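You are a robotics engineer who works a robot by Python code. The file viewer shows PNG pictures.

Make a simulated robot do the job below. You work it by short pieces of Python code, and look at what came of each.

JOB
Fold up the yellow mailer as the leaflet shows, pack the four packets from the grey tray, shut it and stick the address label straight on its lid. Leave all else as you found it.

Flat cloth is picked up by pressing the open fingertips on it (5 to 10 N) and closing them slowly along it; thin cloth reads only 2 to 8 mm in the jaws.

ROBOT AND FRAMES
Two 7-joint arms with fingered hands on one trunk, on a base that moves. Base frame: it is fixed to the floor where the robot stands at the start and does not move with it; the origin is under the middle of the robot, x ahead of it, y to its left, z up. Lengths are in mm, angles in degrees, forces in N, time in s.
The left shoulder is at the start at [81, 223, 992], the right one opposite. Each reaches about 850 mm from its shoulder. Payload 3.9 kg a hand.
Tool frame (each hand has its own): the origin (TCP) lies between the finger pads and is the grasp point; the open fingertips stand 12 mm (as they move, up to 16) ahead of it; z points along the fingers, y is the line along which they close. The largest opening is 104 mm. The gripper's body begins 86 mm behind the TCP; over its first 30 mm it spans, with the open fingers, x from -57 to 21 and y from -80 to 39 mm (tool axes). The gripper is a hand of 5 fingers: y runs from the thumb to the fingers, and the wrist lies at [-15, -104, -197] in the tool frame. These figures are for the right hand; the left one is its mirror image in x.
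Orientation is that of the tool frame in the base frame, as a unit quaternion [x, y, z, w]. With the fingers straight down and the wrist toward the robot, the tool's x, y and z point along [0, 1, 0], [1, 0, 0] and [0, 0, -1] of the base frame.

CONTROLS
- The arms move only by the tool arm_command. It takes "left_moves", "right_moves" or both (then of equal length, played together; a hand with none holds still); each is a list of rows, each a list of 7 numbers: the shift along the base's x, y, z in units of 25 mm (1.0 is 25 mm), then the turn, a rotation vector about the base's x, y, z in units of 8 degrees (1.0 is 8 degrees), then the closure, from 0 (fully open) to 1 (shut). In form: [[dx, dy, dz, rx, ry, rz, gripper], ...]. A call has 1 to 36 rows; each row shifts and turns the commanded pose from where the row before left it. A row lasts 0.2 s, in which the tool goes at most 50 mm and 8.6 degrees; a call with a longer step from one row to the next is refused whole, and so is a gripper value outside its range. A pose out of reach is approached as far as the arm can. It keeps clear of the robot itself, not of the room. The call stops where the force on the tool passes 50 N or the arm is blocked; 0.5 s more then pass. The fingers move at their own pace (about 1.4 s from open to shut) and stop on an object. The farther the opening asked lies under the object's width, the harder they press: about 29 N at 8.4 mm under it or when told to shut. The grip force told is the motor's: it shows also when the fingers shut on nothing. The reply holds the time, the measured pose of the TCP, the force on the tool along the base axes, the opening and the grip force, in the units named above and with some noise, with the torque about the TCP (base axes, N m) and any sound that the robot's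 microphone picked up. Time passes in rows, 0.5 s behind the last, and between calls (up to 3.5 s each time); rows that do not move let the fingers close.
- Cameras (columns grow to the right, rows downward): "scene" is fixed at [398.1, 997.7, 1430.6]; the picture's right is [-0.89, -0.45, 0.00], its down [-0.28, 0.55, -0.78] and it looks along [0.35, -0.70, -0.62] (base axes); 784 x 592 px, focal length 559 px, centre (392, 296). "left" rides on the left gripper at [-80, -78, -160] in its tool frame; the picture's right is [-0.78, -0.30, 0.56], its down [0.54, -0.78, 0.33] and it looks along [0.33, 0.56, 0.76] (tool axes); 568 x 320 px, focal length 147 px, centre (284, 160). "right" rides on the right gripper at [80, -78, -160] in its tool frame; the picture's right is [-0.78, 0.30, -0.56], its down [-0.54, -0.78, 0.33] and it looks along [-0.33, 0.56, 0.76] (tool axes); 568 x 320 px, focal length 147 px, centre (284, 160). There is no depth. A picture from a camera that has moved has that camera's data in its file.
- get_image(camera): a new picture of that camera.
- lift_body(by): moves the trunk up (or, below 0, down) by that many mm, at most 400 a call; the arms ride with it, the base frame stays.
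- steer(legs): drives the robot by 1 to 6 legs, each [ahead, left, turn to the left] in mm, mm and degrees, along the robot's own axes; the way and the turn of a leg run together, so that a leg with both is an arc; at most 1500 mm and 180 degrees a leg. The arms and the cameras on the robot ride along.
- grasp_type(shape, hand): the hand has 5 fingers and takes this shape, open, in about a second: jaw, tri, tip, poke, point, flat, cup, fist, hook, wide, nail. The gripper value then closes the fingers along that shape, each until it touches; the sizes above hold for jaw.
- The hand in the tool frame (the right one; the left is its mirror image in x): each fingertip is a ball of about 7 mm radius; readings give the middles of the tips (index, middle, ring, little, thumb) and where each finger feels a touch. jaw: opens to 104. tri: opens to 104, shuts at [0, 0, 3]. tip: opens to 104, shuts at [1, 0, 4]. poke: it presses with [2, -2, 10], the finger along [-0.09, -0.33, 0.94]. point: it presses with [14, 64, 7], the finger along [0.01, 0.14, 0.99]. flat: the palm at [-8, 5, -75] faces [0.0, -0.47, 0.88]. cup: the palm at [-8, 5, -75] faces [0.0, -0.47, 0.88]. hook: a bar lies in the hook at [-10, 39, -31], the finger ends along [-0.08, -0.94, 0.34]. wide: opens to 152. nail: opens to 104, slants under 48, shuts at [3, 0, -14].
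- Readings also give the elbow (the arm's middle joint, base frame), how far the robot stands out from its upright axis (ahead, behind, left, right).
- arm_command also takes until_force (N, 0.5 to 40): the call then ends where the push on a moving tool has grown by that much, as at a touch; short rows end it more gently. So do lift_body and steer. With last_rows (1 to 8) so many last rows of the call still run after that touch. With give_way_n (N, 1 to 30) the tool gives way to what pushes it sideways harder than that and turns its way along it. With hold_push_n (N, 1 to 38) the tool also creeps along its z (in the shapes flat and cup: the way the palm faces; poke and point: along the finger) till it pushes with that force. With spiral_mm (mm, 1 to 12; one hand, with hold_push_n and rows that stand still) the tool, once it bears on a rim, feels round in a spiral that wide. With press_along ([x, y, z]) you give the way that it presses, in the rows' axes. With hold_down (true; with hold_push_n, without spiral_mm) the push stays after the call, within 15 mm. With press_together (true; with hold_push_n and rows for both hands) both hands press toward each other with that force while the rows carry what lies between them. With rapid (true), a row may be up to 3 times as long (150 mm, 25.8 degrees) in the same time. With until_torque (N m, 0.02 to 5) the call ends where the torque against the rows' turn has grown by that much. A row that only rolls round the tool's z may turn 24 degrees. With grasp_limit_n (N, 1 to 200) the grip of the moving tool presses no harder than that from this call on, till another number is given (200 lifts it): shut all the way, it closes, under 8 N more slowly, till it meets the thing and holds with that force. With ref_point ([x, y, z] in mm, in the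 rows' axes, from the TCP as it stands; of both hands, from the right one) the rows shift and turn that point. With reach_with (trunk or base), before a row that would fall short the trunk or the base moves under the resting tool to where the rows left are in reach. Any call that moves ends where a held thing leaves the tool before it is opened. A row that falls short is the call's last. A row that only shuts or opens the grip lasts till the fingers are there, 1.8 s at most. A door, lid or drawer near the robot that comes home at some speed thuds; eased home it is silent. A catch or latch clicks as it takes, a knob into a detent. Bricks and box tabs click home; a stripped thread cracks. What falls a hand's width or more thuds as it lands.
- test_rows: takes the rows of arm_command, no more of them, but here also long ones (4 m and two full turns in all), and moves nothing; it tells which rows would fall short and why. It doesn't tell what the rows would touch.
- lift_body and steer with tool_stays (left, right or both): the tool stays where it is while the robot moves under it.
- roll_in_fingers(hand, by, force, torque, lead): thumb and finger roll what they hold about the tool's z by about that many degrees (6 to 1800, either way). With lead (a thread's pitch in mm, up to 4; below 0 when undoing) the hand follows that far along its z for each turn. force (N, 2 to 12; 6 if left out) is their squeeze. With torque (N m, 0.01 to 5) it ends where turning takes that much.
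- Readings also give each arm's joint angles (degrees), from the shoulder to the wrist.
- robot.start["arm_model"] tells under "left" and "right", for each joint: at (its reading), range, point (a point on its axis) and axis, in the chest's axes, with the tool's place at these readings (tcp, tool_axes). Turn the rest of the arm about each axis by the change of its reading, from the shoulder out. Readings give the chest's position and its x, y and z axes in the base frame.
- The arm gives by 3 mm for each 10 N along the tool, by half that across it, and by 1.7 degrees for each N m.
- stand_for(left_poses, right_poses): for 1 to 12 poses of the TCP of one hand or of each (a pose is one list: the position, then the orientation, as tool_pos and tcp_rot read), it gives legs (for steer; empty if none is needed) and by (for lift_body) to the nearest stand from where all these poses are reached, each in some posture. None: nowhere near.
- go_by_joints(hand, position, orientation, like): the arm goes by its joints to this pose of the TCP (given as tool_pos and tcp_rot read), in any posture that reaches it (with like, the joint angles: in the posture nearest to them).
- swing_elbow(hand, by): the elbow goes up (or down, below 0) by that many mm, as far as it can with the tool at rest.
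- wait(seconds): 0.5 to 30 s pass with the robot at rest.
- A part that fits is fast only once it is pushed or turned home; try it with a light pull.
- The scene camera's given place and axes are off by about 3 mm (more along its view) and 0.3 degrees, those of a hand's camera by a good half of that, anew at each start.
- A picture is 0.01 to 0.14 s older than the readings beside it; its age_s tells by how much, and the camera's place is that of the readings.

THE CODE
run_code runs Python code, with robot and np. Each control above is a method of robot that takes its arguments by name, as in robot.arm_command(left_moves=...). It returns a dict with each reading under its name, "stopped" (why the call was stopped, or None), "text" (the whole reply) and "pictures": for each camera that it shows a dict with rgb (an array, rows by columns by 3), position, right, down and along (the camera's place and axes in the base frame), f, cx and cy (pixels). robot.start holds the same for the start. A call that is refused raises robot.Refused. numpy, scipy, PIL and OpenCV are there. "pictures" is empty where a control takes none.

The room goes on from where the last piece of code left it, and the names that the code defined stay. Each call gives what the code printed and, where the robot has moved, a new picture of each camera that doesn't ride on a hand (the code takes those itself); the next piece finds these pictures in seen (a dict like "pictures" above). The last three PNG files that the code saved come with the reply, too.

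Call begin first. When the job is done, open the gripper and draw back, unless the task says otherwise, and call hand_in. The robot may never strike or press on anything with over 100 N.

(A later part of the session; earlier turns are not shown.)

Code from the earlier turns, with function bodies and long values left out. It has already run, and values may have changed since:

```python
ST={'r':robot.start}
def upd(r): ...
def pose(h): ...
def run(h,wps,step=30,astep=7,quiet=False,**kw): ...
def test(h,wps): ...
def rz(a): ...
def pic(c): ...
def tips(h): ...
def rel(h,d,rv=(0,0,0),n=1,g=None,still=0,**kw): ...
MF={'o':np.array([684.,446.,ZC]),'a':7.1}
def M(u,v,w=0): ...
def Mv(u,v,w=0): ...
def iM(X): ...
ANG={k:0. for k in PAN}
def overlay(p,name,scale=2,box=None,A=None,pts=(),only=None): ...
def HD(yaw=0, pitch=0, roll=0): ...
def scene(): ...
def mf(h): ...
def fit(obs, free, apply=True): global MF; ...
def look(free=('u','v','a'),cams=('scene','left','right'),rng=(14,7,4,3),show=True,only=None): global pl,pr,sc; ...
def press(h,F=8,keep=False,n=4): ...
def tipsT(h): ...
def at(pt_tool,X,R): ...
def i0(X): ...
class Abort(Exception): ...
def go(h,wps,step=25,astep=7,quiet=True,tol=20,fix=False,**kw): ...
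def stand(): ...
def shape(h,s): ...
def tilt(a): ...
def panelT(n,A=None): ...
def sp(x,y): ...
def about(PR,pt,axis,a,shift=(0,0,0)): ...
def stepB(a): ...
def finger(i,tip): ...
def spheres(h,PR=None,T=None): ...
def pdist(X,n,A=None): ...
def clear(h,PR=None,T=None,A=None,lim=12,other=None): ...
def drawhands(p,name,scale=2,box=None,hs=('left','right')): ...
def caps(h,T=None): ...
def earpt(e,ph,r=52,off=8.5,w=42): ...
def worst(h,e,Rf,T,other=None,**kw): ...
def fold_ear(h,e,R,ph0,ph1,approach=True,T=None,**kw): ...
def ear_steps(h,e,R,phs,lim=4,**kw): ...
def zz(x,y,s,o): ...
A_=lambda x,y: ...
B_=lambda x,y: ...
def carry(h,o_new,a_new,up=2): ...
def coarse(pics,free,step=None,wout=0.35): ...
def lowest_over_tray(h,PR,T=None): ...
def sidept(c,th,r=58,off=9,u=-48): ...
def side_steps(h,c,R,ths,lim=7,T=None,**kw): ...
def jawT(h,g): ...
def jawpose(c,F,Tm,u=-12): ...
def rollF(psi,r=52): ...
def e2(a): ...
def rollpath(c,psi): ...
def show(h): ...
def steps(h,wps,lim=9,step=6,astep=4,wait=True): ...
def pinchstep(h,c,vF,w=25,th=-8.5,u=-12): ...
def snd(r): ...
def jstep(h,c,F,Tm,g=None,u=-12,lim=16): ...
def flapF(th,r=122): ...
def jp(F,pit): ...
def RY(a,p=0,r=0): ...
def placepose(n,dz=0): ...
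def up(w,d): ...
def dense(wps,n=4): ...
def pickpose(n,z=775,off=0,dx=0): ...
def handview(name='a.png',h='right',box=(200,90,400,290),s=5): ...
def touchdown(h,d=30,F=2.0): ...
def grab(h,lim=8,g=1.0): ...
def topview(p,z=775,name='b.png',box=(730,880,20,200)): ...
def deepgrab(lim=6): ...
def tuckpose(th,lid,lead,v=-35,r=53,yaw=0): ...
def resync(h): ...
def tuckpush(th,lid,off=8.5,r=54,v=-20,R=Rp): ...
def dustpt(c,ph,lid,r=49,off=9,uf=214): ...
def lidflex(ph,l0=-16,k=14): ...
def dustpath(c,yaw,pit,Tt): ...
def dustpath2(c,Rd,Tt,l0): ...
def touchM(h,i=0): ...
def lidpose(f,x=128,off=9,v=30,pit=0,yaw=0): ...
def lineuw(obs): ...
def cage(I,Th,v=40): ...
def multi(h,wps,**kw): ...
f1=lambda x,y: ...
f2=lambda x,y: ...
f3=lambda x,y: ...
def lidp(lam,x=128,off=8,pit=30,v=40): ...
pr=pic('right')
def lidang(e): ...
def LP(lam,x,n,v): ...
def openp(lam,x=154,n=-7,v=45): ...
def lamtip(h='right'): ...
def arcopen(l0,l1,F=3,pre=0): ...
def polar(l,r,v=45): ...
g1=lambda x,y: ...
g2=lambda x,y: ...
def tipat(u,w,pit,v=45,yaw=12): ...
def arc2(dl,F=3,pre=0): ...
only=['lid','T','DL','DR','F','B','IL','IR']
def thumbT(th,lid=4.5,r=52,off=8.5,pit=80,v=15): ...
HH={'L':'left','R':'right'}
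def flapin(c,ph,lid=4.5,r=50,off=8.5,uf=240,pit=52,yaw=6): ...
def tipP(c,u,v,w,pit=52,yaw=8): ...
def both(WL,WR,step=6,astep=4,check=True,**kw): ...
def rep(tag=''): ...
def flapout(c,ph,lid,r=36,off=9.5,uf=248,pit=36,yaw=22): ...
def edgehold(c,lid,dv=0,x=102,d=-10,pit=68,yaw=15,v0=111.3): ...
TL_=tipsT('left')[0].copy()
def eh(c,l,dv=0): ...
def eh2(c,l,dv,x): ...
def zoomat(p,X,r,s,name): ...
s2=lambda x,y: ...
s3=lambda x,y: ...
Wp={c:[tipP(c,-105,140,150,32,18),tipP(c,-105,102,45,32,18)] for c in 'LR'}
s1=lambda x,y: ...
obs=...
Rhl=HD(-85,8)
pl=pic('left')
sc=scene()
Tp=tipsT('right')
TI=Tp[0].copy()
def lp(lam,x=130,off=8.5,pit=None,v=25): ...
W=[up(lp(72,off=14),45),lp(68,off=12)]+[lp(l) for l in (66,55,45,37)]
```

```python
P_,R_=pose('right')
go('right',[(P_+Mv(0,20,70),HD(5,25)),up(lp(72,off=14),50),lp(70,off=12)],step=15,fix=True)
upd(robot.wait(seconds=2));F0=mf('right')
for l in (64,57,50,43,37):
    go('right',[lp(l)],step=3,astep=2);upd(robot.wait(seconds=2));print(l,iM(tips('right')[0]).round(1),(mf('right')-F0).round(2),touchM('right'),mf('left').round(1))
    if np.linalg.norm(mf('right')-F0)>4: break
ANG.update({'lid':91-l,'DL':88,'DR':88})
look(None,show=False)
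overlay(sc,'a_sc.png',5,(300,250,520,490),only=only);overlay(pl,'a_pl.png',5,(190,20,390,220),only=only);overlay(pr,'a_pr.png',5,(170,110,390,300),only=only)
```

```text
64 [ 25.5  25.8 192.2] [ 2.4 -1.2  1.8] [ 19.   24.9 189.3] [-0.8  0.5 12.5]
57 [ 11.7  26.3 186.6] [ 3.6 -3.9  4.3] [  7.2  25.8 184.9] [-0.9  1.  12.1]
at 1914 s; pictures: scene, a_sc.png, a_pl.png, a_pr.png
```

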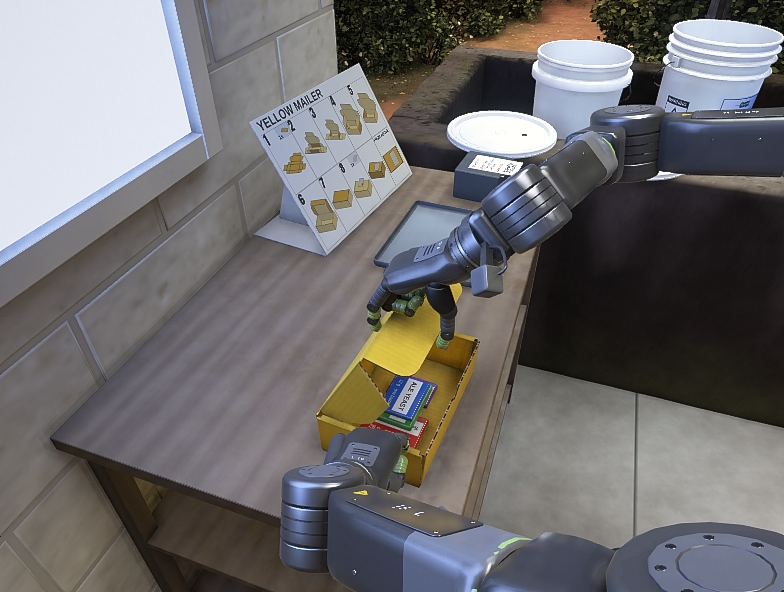

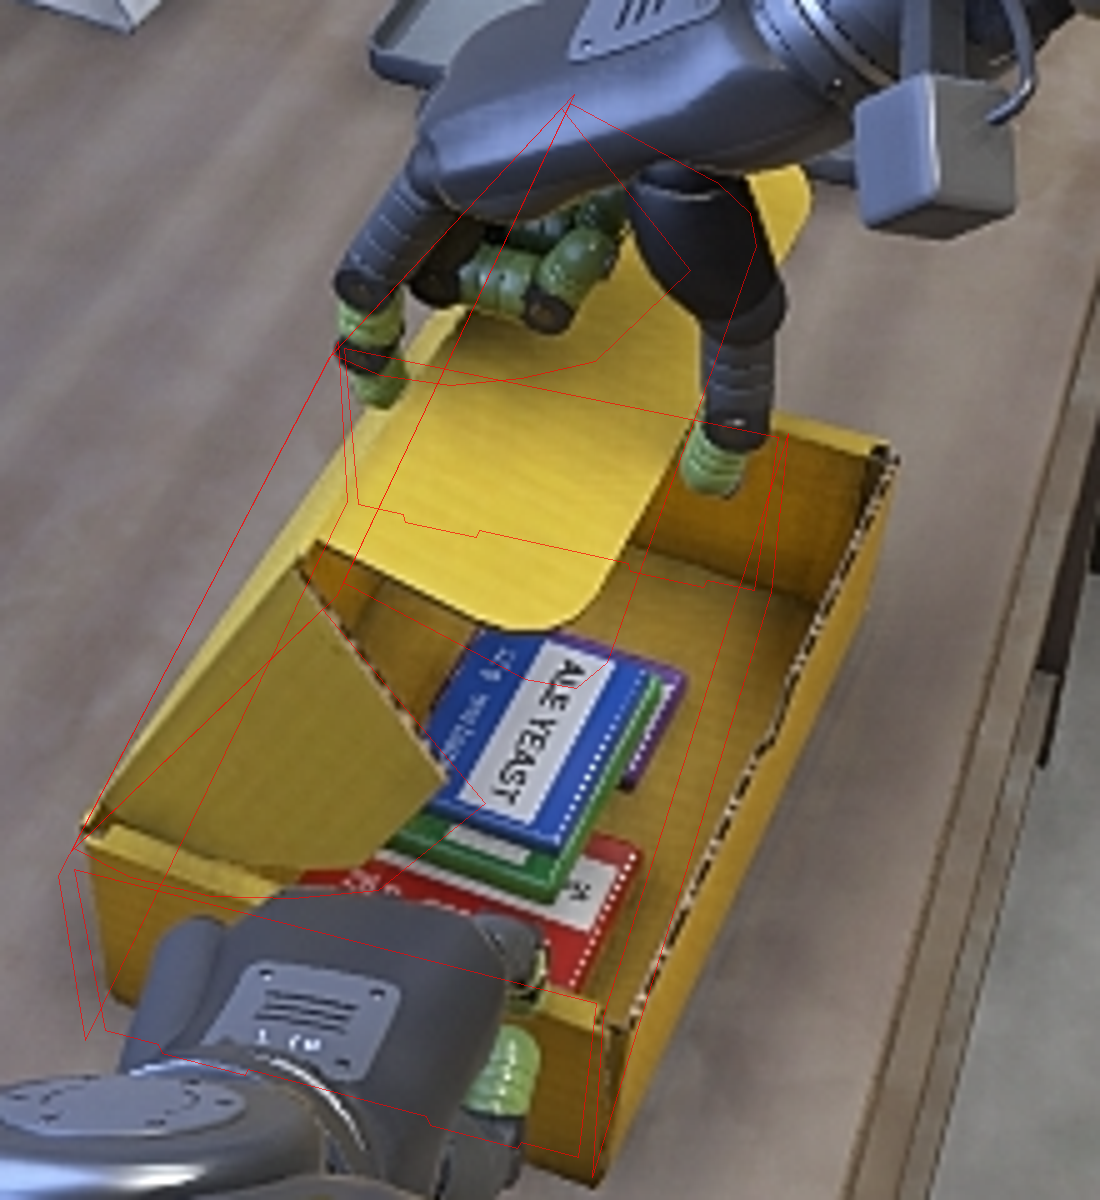

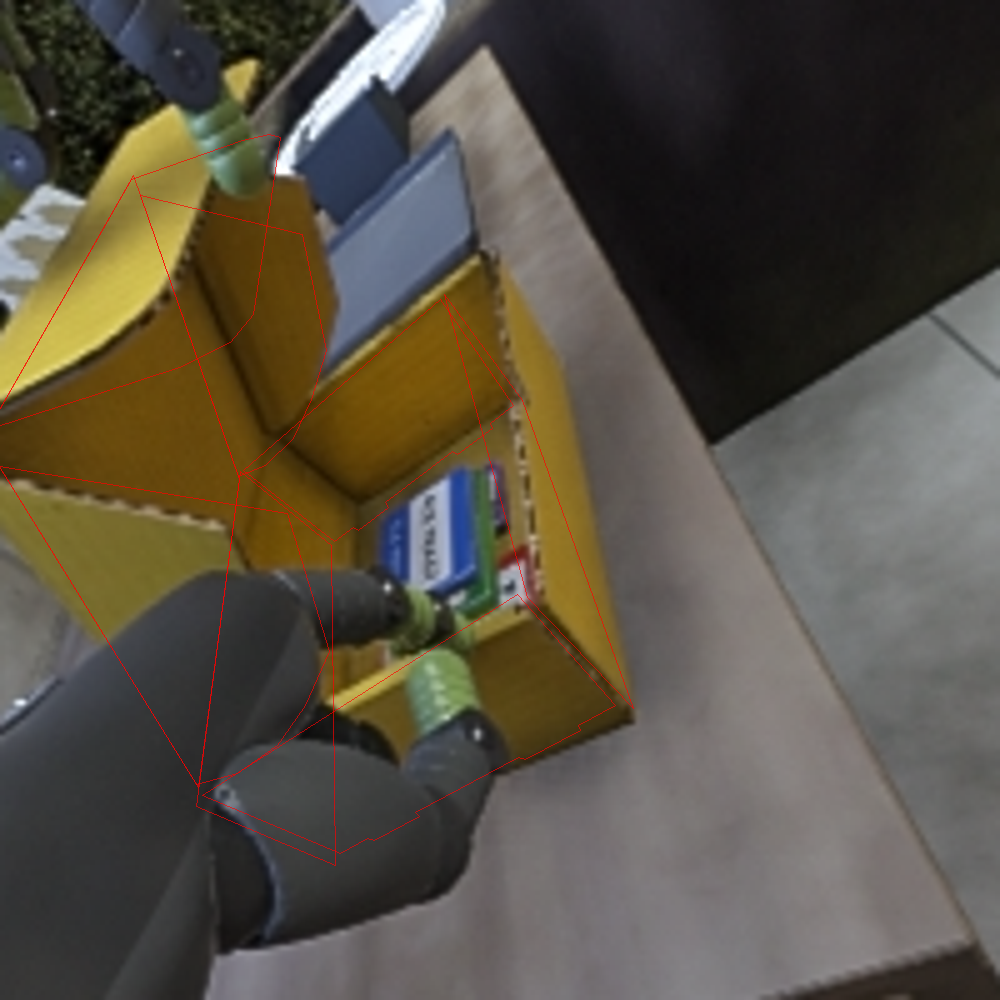

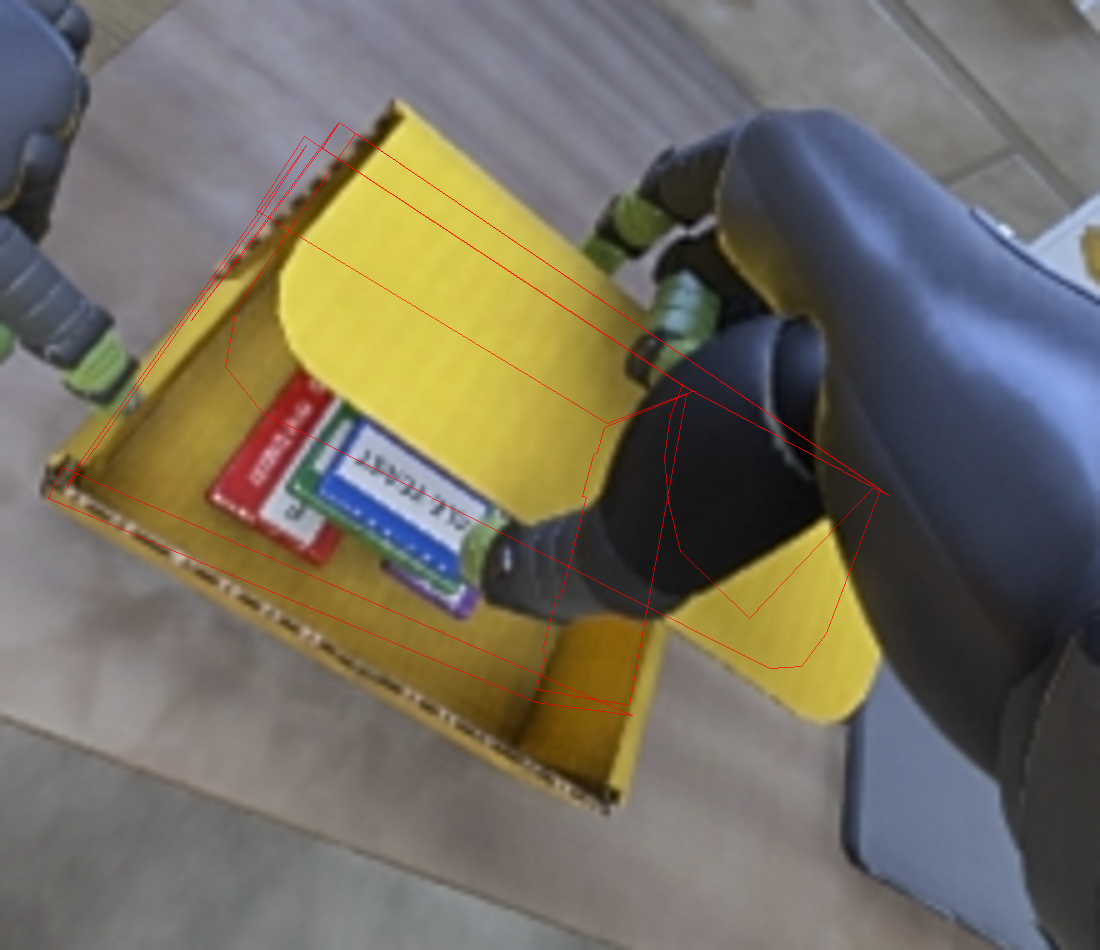

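```python
run('right',[lp(63),lp(70,off=12)],step=4,quiet=True);show('right')
go('right',[up(lp(72,off=14),55)],step=10)
P_,R_=pose('right');go('right',[(P_+Mv(-60,-110,10),HD(10,25))],step=15)
shape('right','point')
r=rel('left',(0,0,10),n=4);print(r['stopped']);r=rel('left',(0,0,30),n=4);print(r['stopped'])
MF['o']=M(-55,115)+rz(MF['a']-7).apply([55,-115,0]);MF['a']-=7
go('left',[tipP('L',-80,170,170,25,55),tipP('L',-65,165,190,45,20)],step=15)
go('right',[tipP('R',-65,165,190,45,20)],step=15)
ANG.update({'lid':24,'DL':78,'DR':78})
upd(robot.wait(seconds=1));look(None,show=False);print(ST['r']['left_joint angles'],ST['r']['right_joint angles'])
overlay(sc,'a_sc.png',5,(280,230,500,490),only=only);overlay(pl,'a_pl.png',4,(200,40,500,290),only=only);overlay(pr,'a_pr.png',4,(70,40,370,290),only=only)
```

```text
idx [ 42.  28. 198.] ring [ -6.   3. 258.] th [-47.  27. 202.] F [-0.4  0.9  0.5] touch [] [] 
None
None
[17.1, 56.5, -40.7, 117.9, -21.1, -19.2, 73.9] [38.6, 69.0, -77.3, 128.0, -42.8, -48.7, 106.0]
at 1933 s; pictures: scene, a_sc.png, a_pl.png, a_pr.png
```

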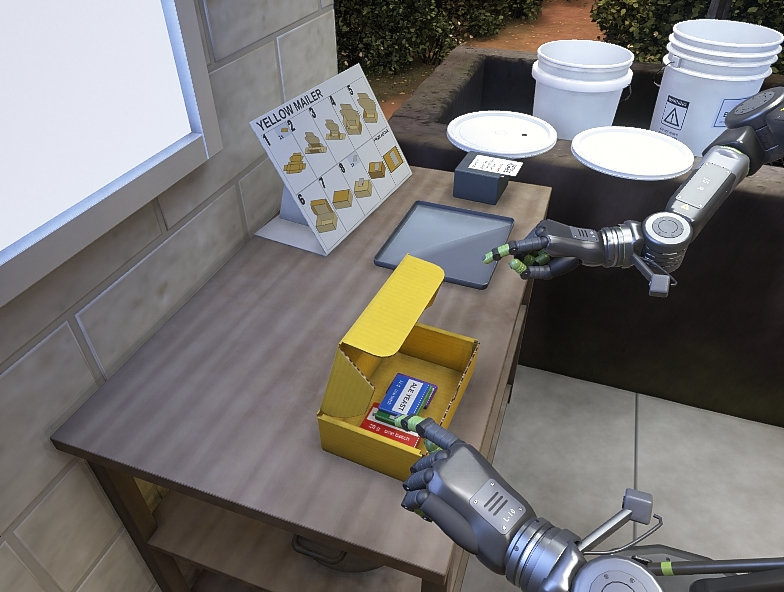

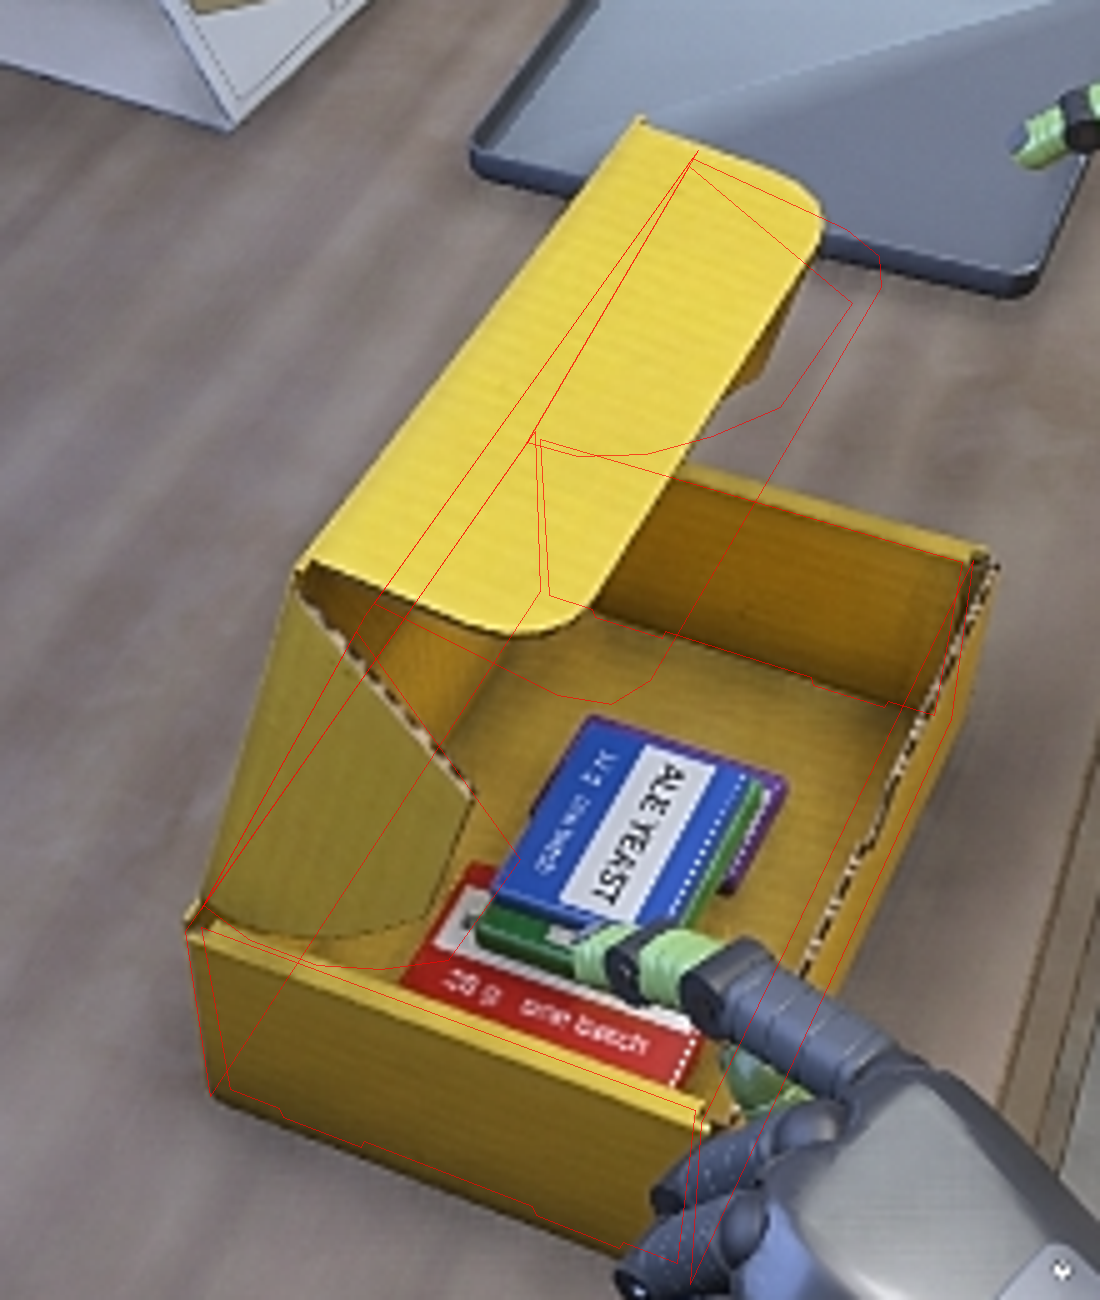

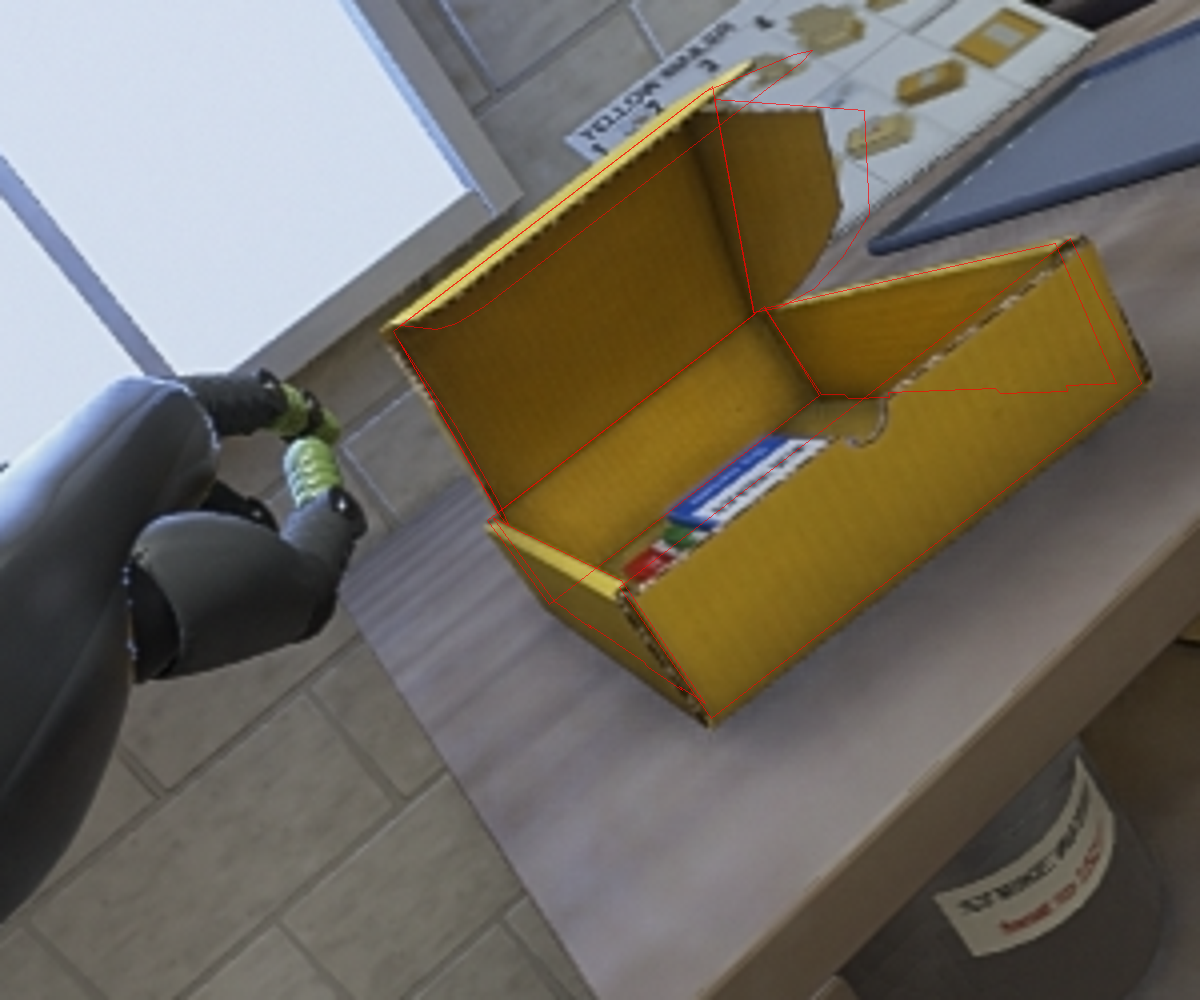

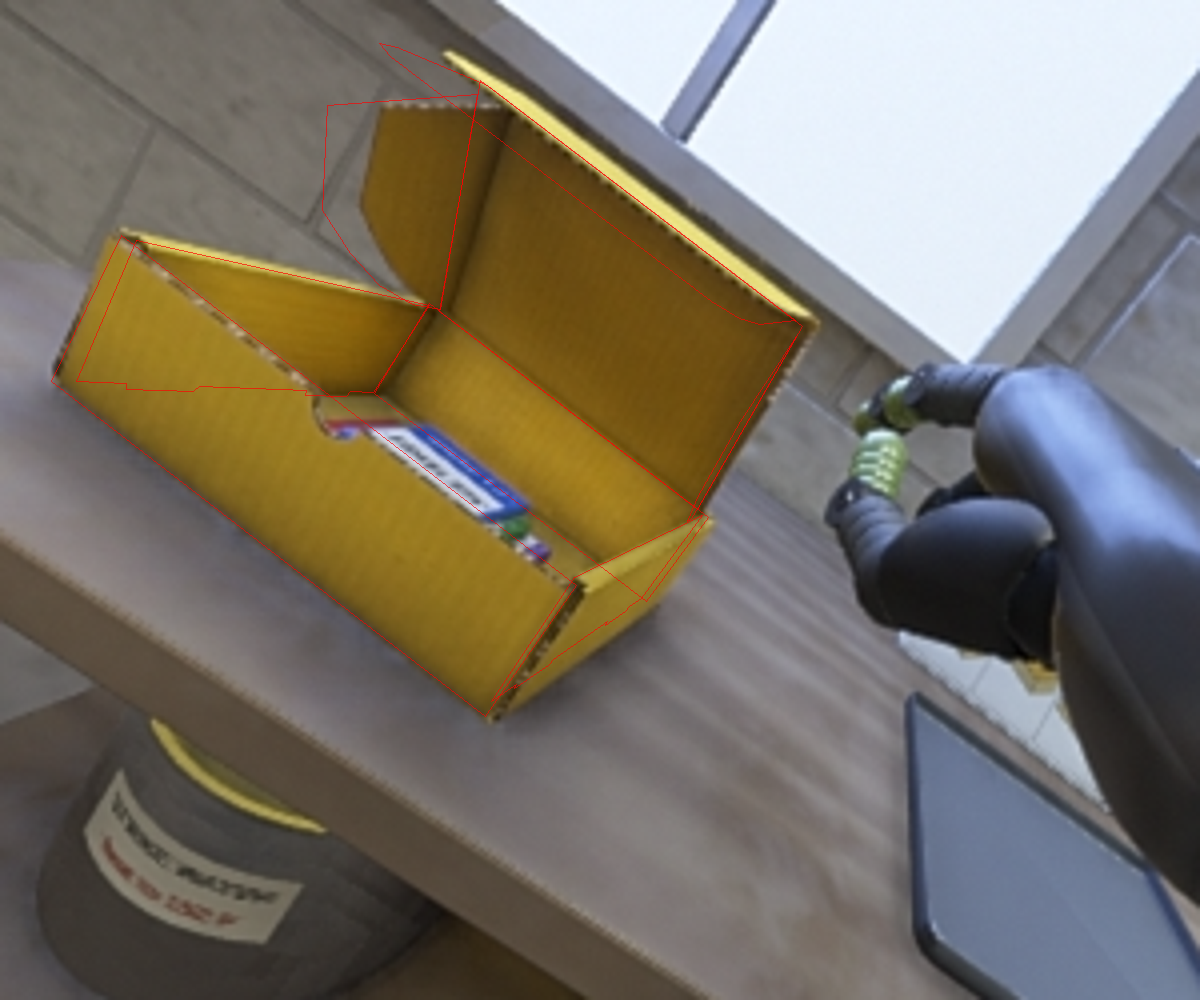

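```python
ANG.update({'lid':14})
obs=[(sc,'lid',291,105.5,*s1(298,566)),(sc,'lid',291,-105.5,*s1(640,118)),(sc,'base',74,117.5,*s1(209,1094)),(pl,'base',-75,117.5,*s2(711,725)),(pr,'base',-75,-117.5,*s3(495,720)),(pl,'lid',291,105.5,*s2(384,329)),(pr,'lid',291,-105.5,*s3(817,323)),(pl,'base',-75,-117.5,*s2(1150,383)),(pr,'base',-75,117.5,*s3(53,378))]
fit(obs,['u','v','a','lid']);print(MF,i0(MF['o']))
l0=ANG['lid']
TL_=tipsT('left')[0].copy();TR_=tipsT('right')[0].copy();print(TL_,TR_)
TL_=np.array([-14.4,62.1,0.6]);TR_=np.array([14.5,63,0.]);TT={'L':TL_,'R':TR_}
def eh3(c,l,dv,x): return edgehold(c,l,dv=dv,x=x,d=-11,yaw=21,v0=110.8,pit=np.interp(l,[13,48,68],[68,56,46]))
for c in 'LR':
    W=[eh3(c,l0,30,102)]+[eh3(c,l,-5,x) for l,x in ((l0,102),(34,97),(50,95),(68,94))]
    print(c,test(HH[c],W)[:30])
    for l,w in zip((l0,l0,34,50,68),W): print(round(l),clear(HH[c],w,tipsT(HH[c]),{'D'+c:87,'lid':l},lim=8))
both(*[[eh3(c,l0,35,102),eh3(c,l0,10,102)] for c in 'LR'],step=10);upd(robot.wait(seconds=1.5));FZ={h:mf(h) for h in ('left','right')};rep()
for dv in (3,-1,-3):
    both([eh3('L',l0,dv,102)],[eh3('R',l0,dv,102)],step=3);upd(robot.wait(seconds=1));rep(dv)
```

```text
fit {'u': 1.4, 'v': -1.8, 'a': -0.0, 'lid': 16.7} res [-0.2  0.7  0.4 -0.7 -1.2  1.  -1.  -1.2  0.2  0.9 -0.3 -1.   0.3  0.2  0.1 -1.8 -0.7  0.2]
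{'o': array([641. , 490.1, 762. ]), 'a': np.float64(2.610440342007342)} [-38.3  48.1   0. ]
[-13.2  61.7  -0.5] [14.2 63.4  0.6]
L every row is in reach
left fin
17 {}
17 {'DL:thumb': -5, 'DL:t4': -3, 'DL:t0': -2, 'lid:t0': -1, 'DL:f0': 1, 'lid:f0': 4, 'DL:thenar': 8}
34 {'DL:thumb': -4, 'DL:t4': -2, 'DL:t0': -1, 'lid:t0': 0, 'DL:f0': 1, 'lid:f0': 2}
50 {'DL:thumb': -3, 'DL:t4': -1, 'lid:t0': 2, 'DL:t0': 2, 'lid:f0': 3, 'DL:f0': 3}
68 {'DL:t4': 1, 'lid:t0': 2, 'DL:thumb': 3, 'DL:t0': 3, 'lid:t4': 6}
R every row is in reach
right fi
17 {}
17 {'DR:thumb': -6, 'lid:t0': -4, 'DR:t4': -4, 'DR:t0': -4, 'DR:f0': -2, 'lid:f0': 2, 'DR:thenar': 7}
34 {'DR:thumb': -5, 'lid:t0': -3, 'DR:t4': -3, 'DR:t0': -3, 'DR:f0': -2, 'lid:f0': 0}
50 {'DR:thumb': -4, 'DR:t4': -2, 'lid:t0': 0, 'lid:f0': 0, 'DR:t0': 0, 'DR:f0': 0}
68 {'DR:t4': 0, 'lid:t0': 2, 'DR:thumb': 2, 'DR:t0': 3, 'lid:t4': 5, 'lid:f0': 6, 'DR:f0': 6}
 ([59.6, 122.3, 170.4], [0.0, 0.0, 0.0], []) ([59.3, -118.8, 171.4], [0.0, 0.0, 0.0], [])
3 ([57.2, 116.4, 173.0], [0.3, 0.2, 0.1], []) ([60.8, -114.2, 174.0], [-0.2, -0.1, -0.1], [])
-1 ([57.1, 111.5, 173.5], [0.2, 0.2, 0.1], []) ([56.3, -108.9, 172.9], [-0.4, -0.4, 0.1], [4])
-3 ([58.8, 108.9, 172.5], [0.0, 1.0, 0.6], [4]) ([59.0, -107.7, 172.3], [-0.2, -0.5, -0.3], [4])
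at 1947 s; pictures: scene
```

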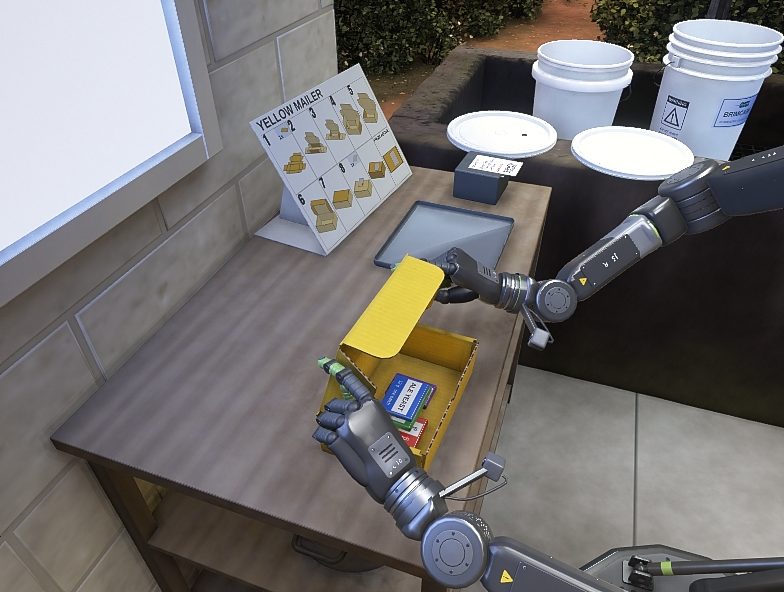

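```python
KEY=[(16.7,102,-11,105.3,66,21),(25,99,-11,105.3,65,21),(35,97,-11,105.3,63,21),(43,100,-10,103.5,56,28),(51,104,-9,100.5,46,35),(60,106,-8.5,98,36,40),(68,106,-8.5,98,30,40)]
def ek(c,l):
    K=np.array(KEY);x,d,v,p,y=[np.interp(l,K[:,0],K[:,i]) for i in range(1,6)]
    return edgehold(c,l,dv=0,x=x,d=d,yaw=y,v0=v,pit=p)
Tm={'L':tipsT('left').copy(),'R':tipsT('right').copy()}
for c in 'LR':
    print(c,test(HH[c],[ek(c,k[0]) for k in KEY])[:30])
    for k in KEY: print(k[0],clear(HH[c],ek(c,k[0]),Tm[c],{'D'+c:87,'lid':k[0]},lim=7))
```

```text
L every row is in reach
left fin
16.7 {'DL:thumb': -6, 'DL:t4': -4, 'DL:t0': -3, 'lid:t0': -2, 'DL:f0': 0, 'lid:f0': 3}
25 {'DL:thumb': -6, 'DL:t4': -4, 'lid:t0': -2, 'DL:t0': -2, 'DL:f0': 0, 'lid:f0': 2}
35 {'DL:thumb': -5, 'DL:t4': -3, 'lid:t0': -1, 'DL:t0': -1, 'DL:f0': 0, 'lid:f0': 1}
43 {'lid:t0': 0, 'DL:t0': 0, 'DL:thumb': 1, 'DL:f0': 1, 'lid:f0': 2, 'DL:t4': 3}
51 {'lid:t0': 0, 'DL:t0': 1, 'lid:f0': 4, 'DL:f0': 4, 'DL:t4': 5}
60 {'lid:t0': 0, 'DL:t0': 3, 'DL:t4': 7}
68 {'lid:t0': 0, 'DL:t0': 3}
R every row is in reach
right fi
16.7 {'DR:thumb': -7, 'DR:t4': -5, 'lid:t0': -4, 'DR:t0': -4, 'DR:f0': -2, 'lid:f0': 2, 'DR:thenar': 7}
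25 {'DR:thumb': -7, 'DR:t4': -5, 'lid:t0': -4, 'DR:t0': -4, 'DR:f0': -2, 'lid:f0': 1}
35 {'DR:thumb': -7, 'DR:t4': -5, 'lid:t0': -3, 'DR:t0': -3, 'DR:f0': -2, 'lid:f0': 0}
43 {'lid:t0': -2, 'DR:t0': -2, 'lid:f0': -1, 'DR:thumb': -1, 'DR:f0': -1, 'DR:t4': 1}
51 {'lid:t0': -1, 'lid:f0': 0, 'DR:t0': 0, 'DR:f0': 0, 'DR:t4': 3, 'DR:thumb': 6}
60 {'lid:t0': -1, 'DR:t0': 3, 'lid:f0': 4, 'DR:t4': 4, 'DR:f0': 5}
68 {'lid:t0': -1, 'DR:t0': 4, 'lid:t4': 5, 'DR:t4': 5}
at 1947 s; pictures: scene
```

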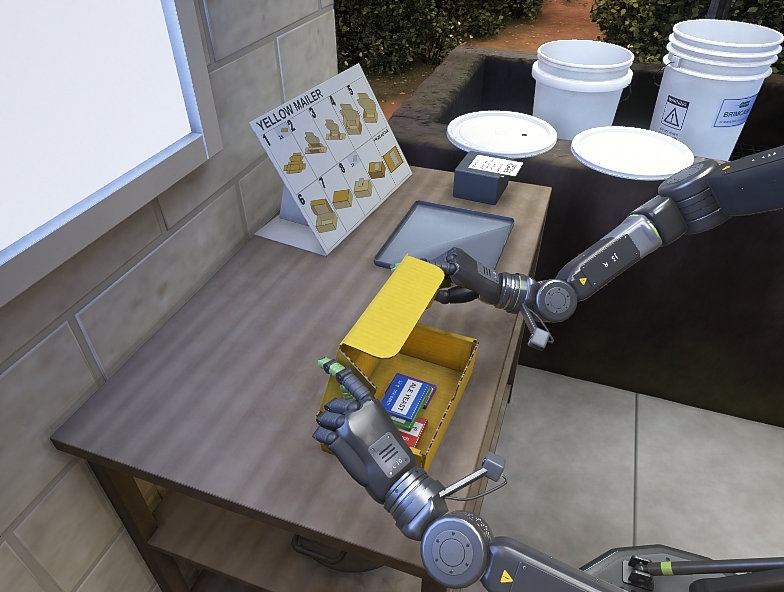

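```python
both(*[[ek(c,16.7)] for c in 'LR'],step=2);upd(robot.wait(seconds=1));rep()
prev=16.7
def lead(l):
    global prev
    ls=np.linspace(prev,l,4)[1:];prev=l
    both(*[[ek(c,x) for x in ls] for c in 'LR'],step=3);upd(robot.wait(seconds=1.5));rep(l)
    if max(np.linalg.norm(mf(h)-FZ[h]) for h in FZ)>9: raise Abort('force')
for l in (25,35,43): lead(l)
ANG.update({'lid':42,'DL':87,'DR':87})
look(None,show=False)
overlay(sc,'a_sc.png',5,(280,230,500,490),only=only);overlay(pl,'a_pl.png',4,(200,20,500,270),only=only);overlay(pr,'a_pr.png',4,(70,20,370,270),only=only)
```

```text
([58.6, 107.4, 173.6], [-0.1, 2.3, 0.3], [0]) ([57.7, -106.1, 171.3], [-0.2, -1.8, 0.1], [0, 4])
25 ([43.4, 106.3, 167.5], [-0.0, 3.4, 1.6], [0, 4]) ([44.6, -104.9, 167.1], [-0.6, -3.0, 0.5], [0, 4])
35 ([32.4, 106.3, 157.5], [-0.1, 1.5, -0.0], [4]) ([28.4, -104.7, 157.3], [0.2, -1.9, 1.5], [0])
43 ([15.7, 104.5, 154.5], [0.3, 0.5, 0.4], [0]) ([14.6, -104.8, 153.3], [0.1, -0.1, 0.2], [])
at 1959 s; pictures: scene, a_sc.png, a_pl.png, a_pr.png
```

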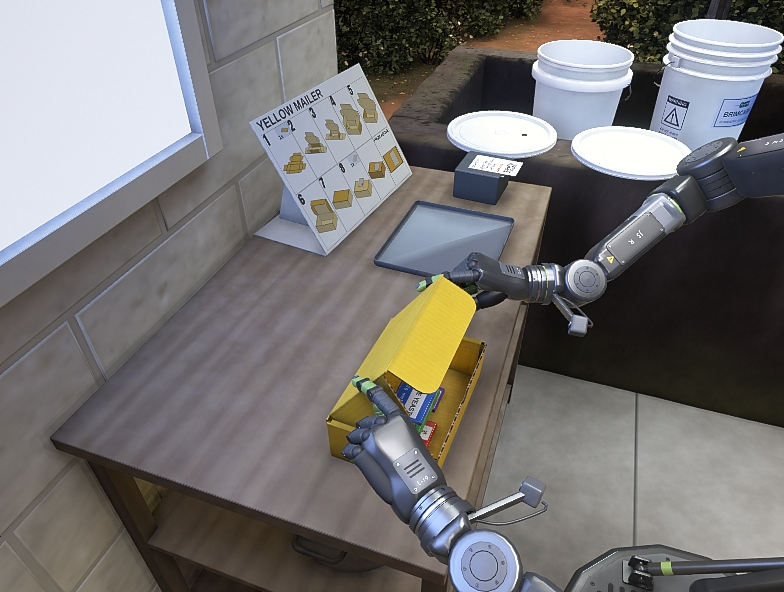

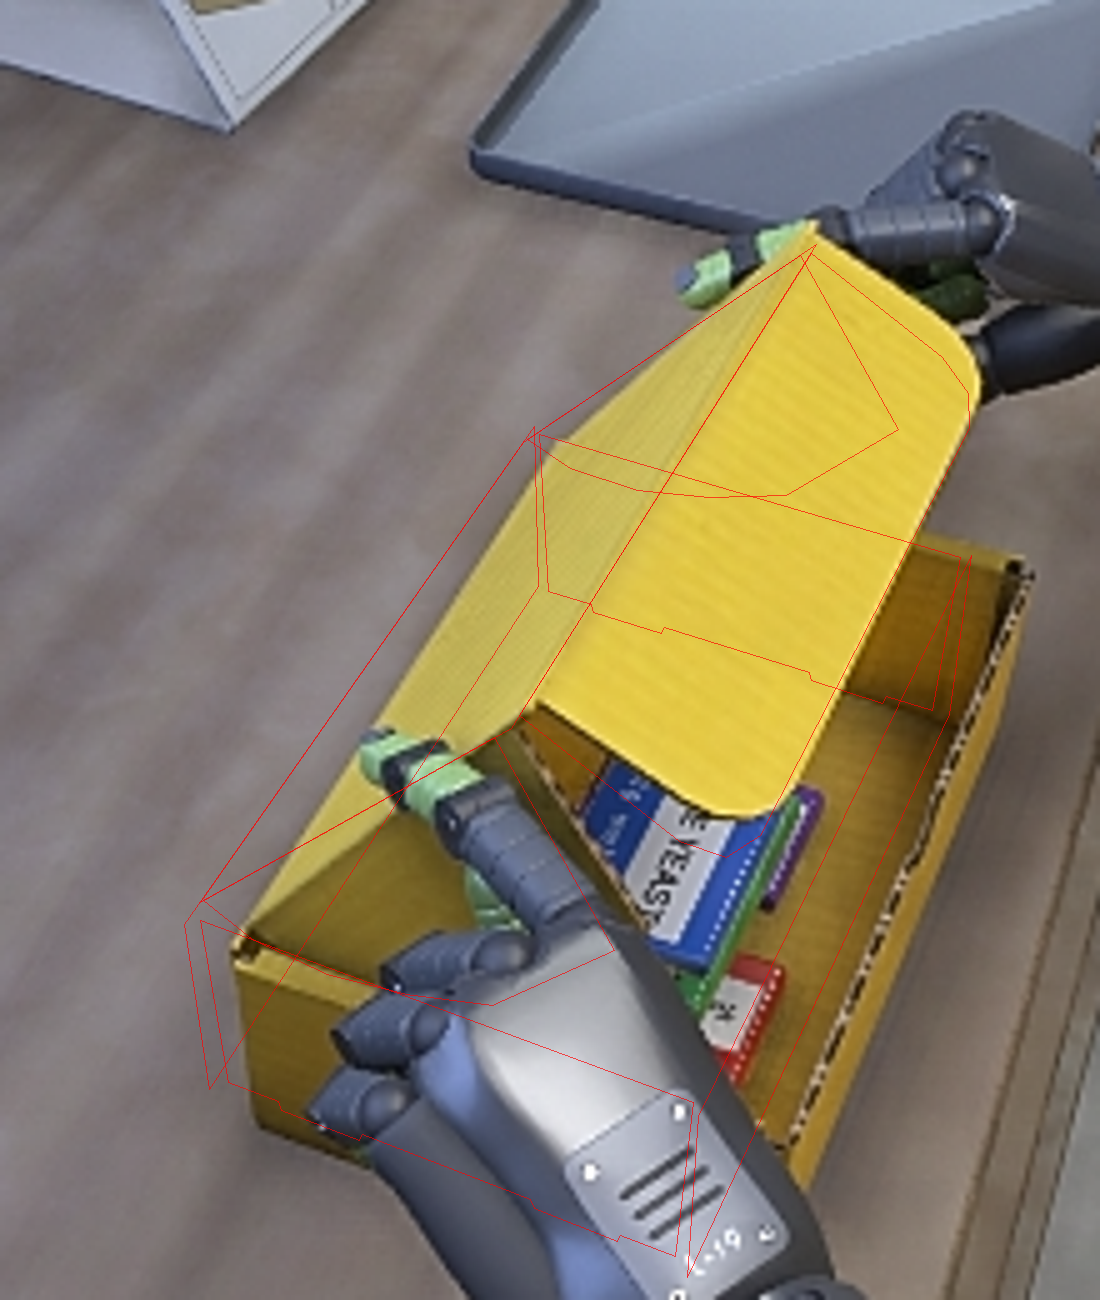

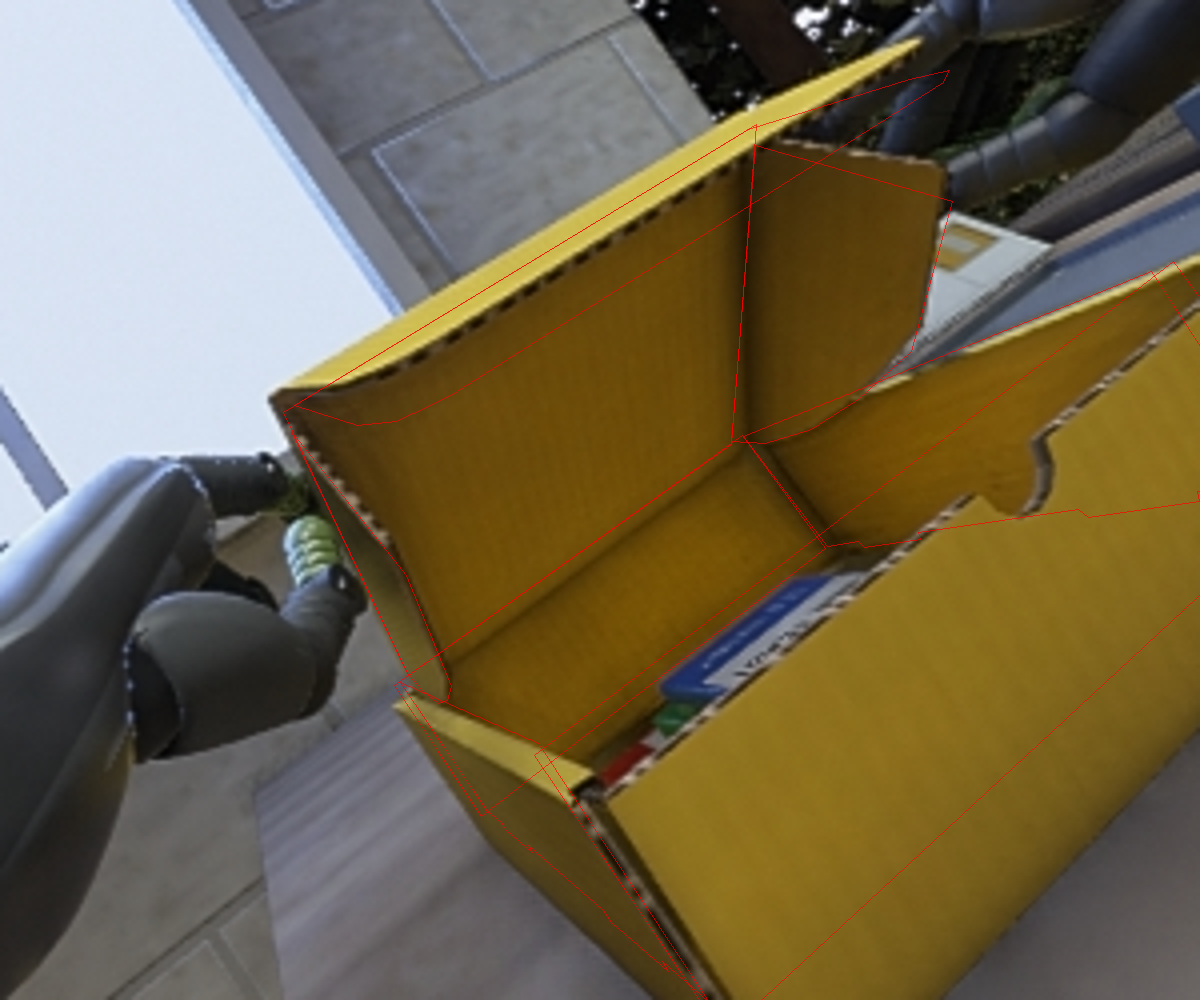

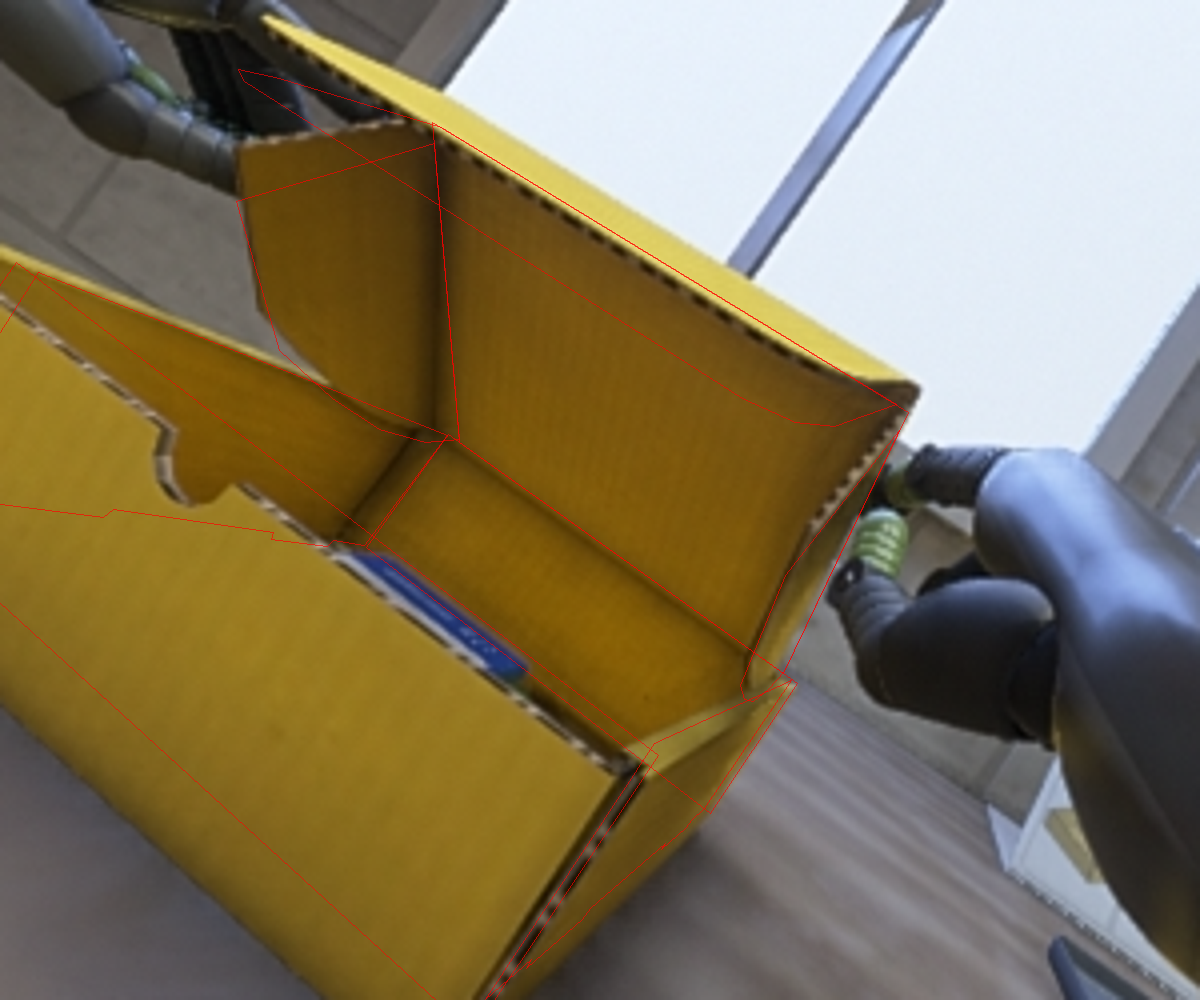

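```python
s2=lambda x,y:(200+x/4,20+y/4);s3=lambda x,y:(70+x/4,20+y/4)
ANG.update({'lid':35})
obs=[(sc,'lid',291,105.5,*s1(530,706)),(sc,'lid',291,-105.5,*s1(812,222)),(sc,'base',74,117.5,*s1(256,1124)),(sc,'SL',75,189.5,*s1(234,962)),(sc,'F',-145.5,-114,*s1(1027,574)),(pl,'lid',291,105.5,*s2(270,398)),(pr,'lid',291,-105.5,*s3(919,388)),(pl,'SL',75,189.5,*s2(394,708)),(pl,'F',-145.5,114,*s2(598,800)),(pr,'F',-145.5,-114,*s3(624,772))]
fit(obs,['u','v','a','lid']);print(MF,i0(MF['o']))
l1=ANG['lid']
for h in ('left','right'):
    R_,t_=panelT('lid');print(h,R_.T@(iM(tips(h)[0])-t_))
KEY=[(l1,98,-10.5,104,56,28),(l1+6,97,-9.5,101,50,33),(l1+14,96,-8.5,98,42,38),(60,96,-8.5,97,34,40),(68,96,-8.5,97,28,40)]
for c in 'LR':
    print(c,test(HH[c],[ek(c,k[0]) for k in KEY])[:30])
    for k in KEY: print(k[0],clear(HH[c],ek(c,k[0]),Tm[c],{'D'+c:87,'lid':k[0]},lim=7))
```

```text
fit {'u': -16.9, 'v': 1.2, 'a': 0.9, 'lid': 35.4} res [ 0.1  0.4  2.5 -0.4  0.1  0.8  0.2  0.3 -1.8 -1.  -2.  -4.2  1.  -1.7 -0.5 -2.5 -5.  -5.6  0.1  0.3]
{'o': array([624. , 490.5, 762. ]), 'a': np.float64(3.494540234509423)} [-55.1  50.6   0. ]
left [237.3 102.8 -12.8]
right [ 238.7 -106.4   -8.6]
L every row is in reach
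left fin
35.40528199674006 {'lid:t0': 0, 'DL:t0': 0, 'DL:thumb': 1, 'DL:f0': 1, 'lid:f0': 2, 'DL:t4': 3}
41.40528199674006 {'lid:t0': -1, 'DL:t0': 0, 'lid:f0': 1, 'DL:f0': 1, 'DL:thumb': 4, 'DL:t4': 4}
49.40528199674006 {'lid:t0': -1, 'DL:t0': 2, 'lid:f0': 3, 'DL:f0': 4, 'DL:t4': 5}
60 {'lid:t0': 0, 'DL:t0': 3, 'DL:t4': 6}
68 {'lid:t0': 0, 'DL:t0': 3, 'DL:t4': 6, 'lid:t4': 7}
R every row is in reach
right fi
35.40528199674006 {'lid:t0': -2, 'DR:t0': -2, 'DR:f0': -1, 'lid:f0': 0, 'DR:thumb': 0, 'DR:t4': 1}
41.40528199674006 {'lid:t0': -2, 'lid:f0': -2, 'DR:t0': -2, 'DR:f0': -2, 'DR:t4': 2, 'DR:thumb': 3}
49.40528199674006 {'lid:t0': -1, 'lid:f0': 0, 'DR:t0': 0, 'DR:f0': 0, 'DR:t4': 3, 'DR:thumb': 7}
60 {'lid:t0': -1, 'DR:t4': 3, 'DR:t0': 4, 'lid:f0': 5, 'lid:t4': 6, 'DR:f0': 6}
68 {'lid:t0': -1, 'lid:t4': 4, 'DR:t4': 4, 'DR:t0': 5}
at 1959 s; pictures: scene
```

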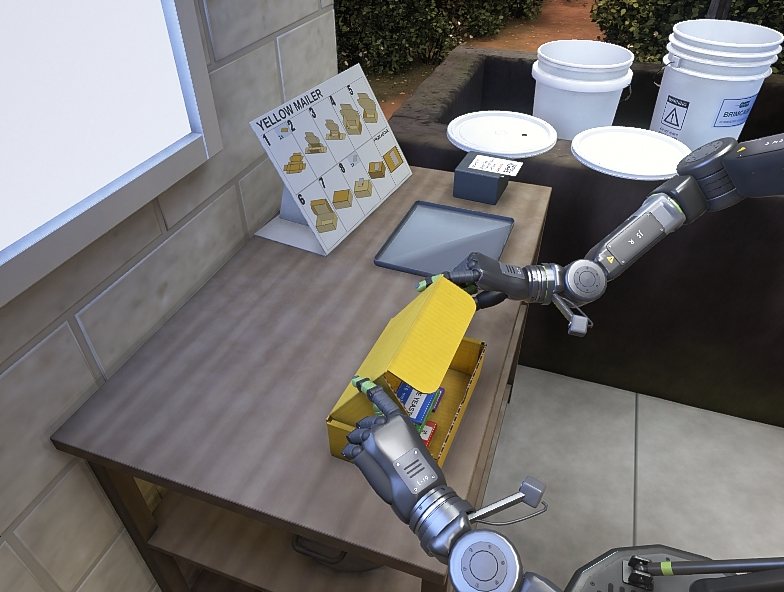

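```python
KEY=[(l1,92,-10.5,104,56,28),(l1+6,90,-9.5,101,49,33),(l1+14,88,-8.5,98,41,38),(60,87,-8.5,97,32,40),(68,87,-8.5,97,25,40)]
prev=l1
for l in (l1+6,l1+14,56): lead(l)
ANG.update({'lid':55,'DL':87,'DR':87})
look(None,show=False)
overlay(sc,'a_sc.png',5,(280,230,500,490),only=only);overlay(pl,'a_pl.png',4,(200,20,500,270),only=only);overlay(pr,'a_pr.png',4,(70,20,370,270),only=only)
```

```text
41.40528199674006 ([23.6, 104.1, 148.1], [0.0, 0.6, 0.4], [0]) ([25.4, -101.2, 146.5], [0.1, -0.9, 1.0], [0])
49.40528199674006 ([15.7, 99.8, 137.8], [-0.0, 0.4, -0.0], []) ([17.6, -99.5, 134.8], [0.1, 0.3, 1.2], [0])
56 ([7.3, 97.9, 129.2], [0.3, -0.1, 0.7], [0]) ([6.7, -95.7, 129.2], [0.2, 0.2, 1.0], [0])
at 1969 s; pictures: scene, a_sc.png, a_pl.png, a_pr.png
```

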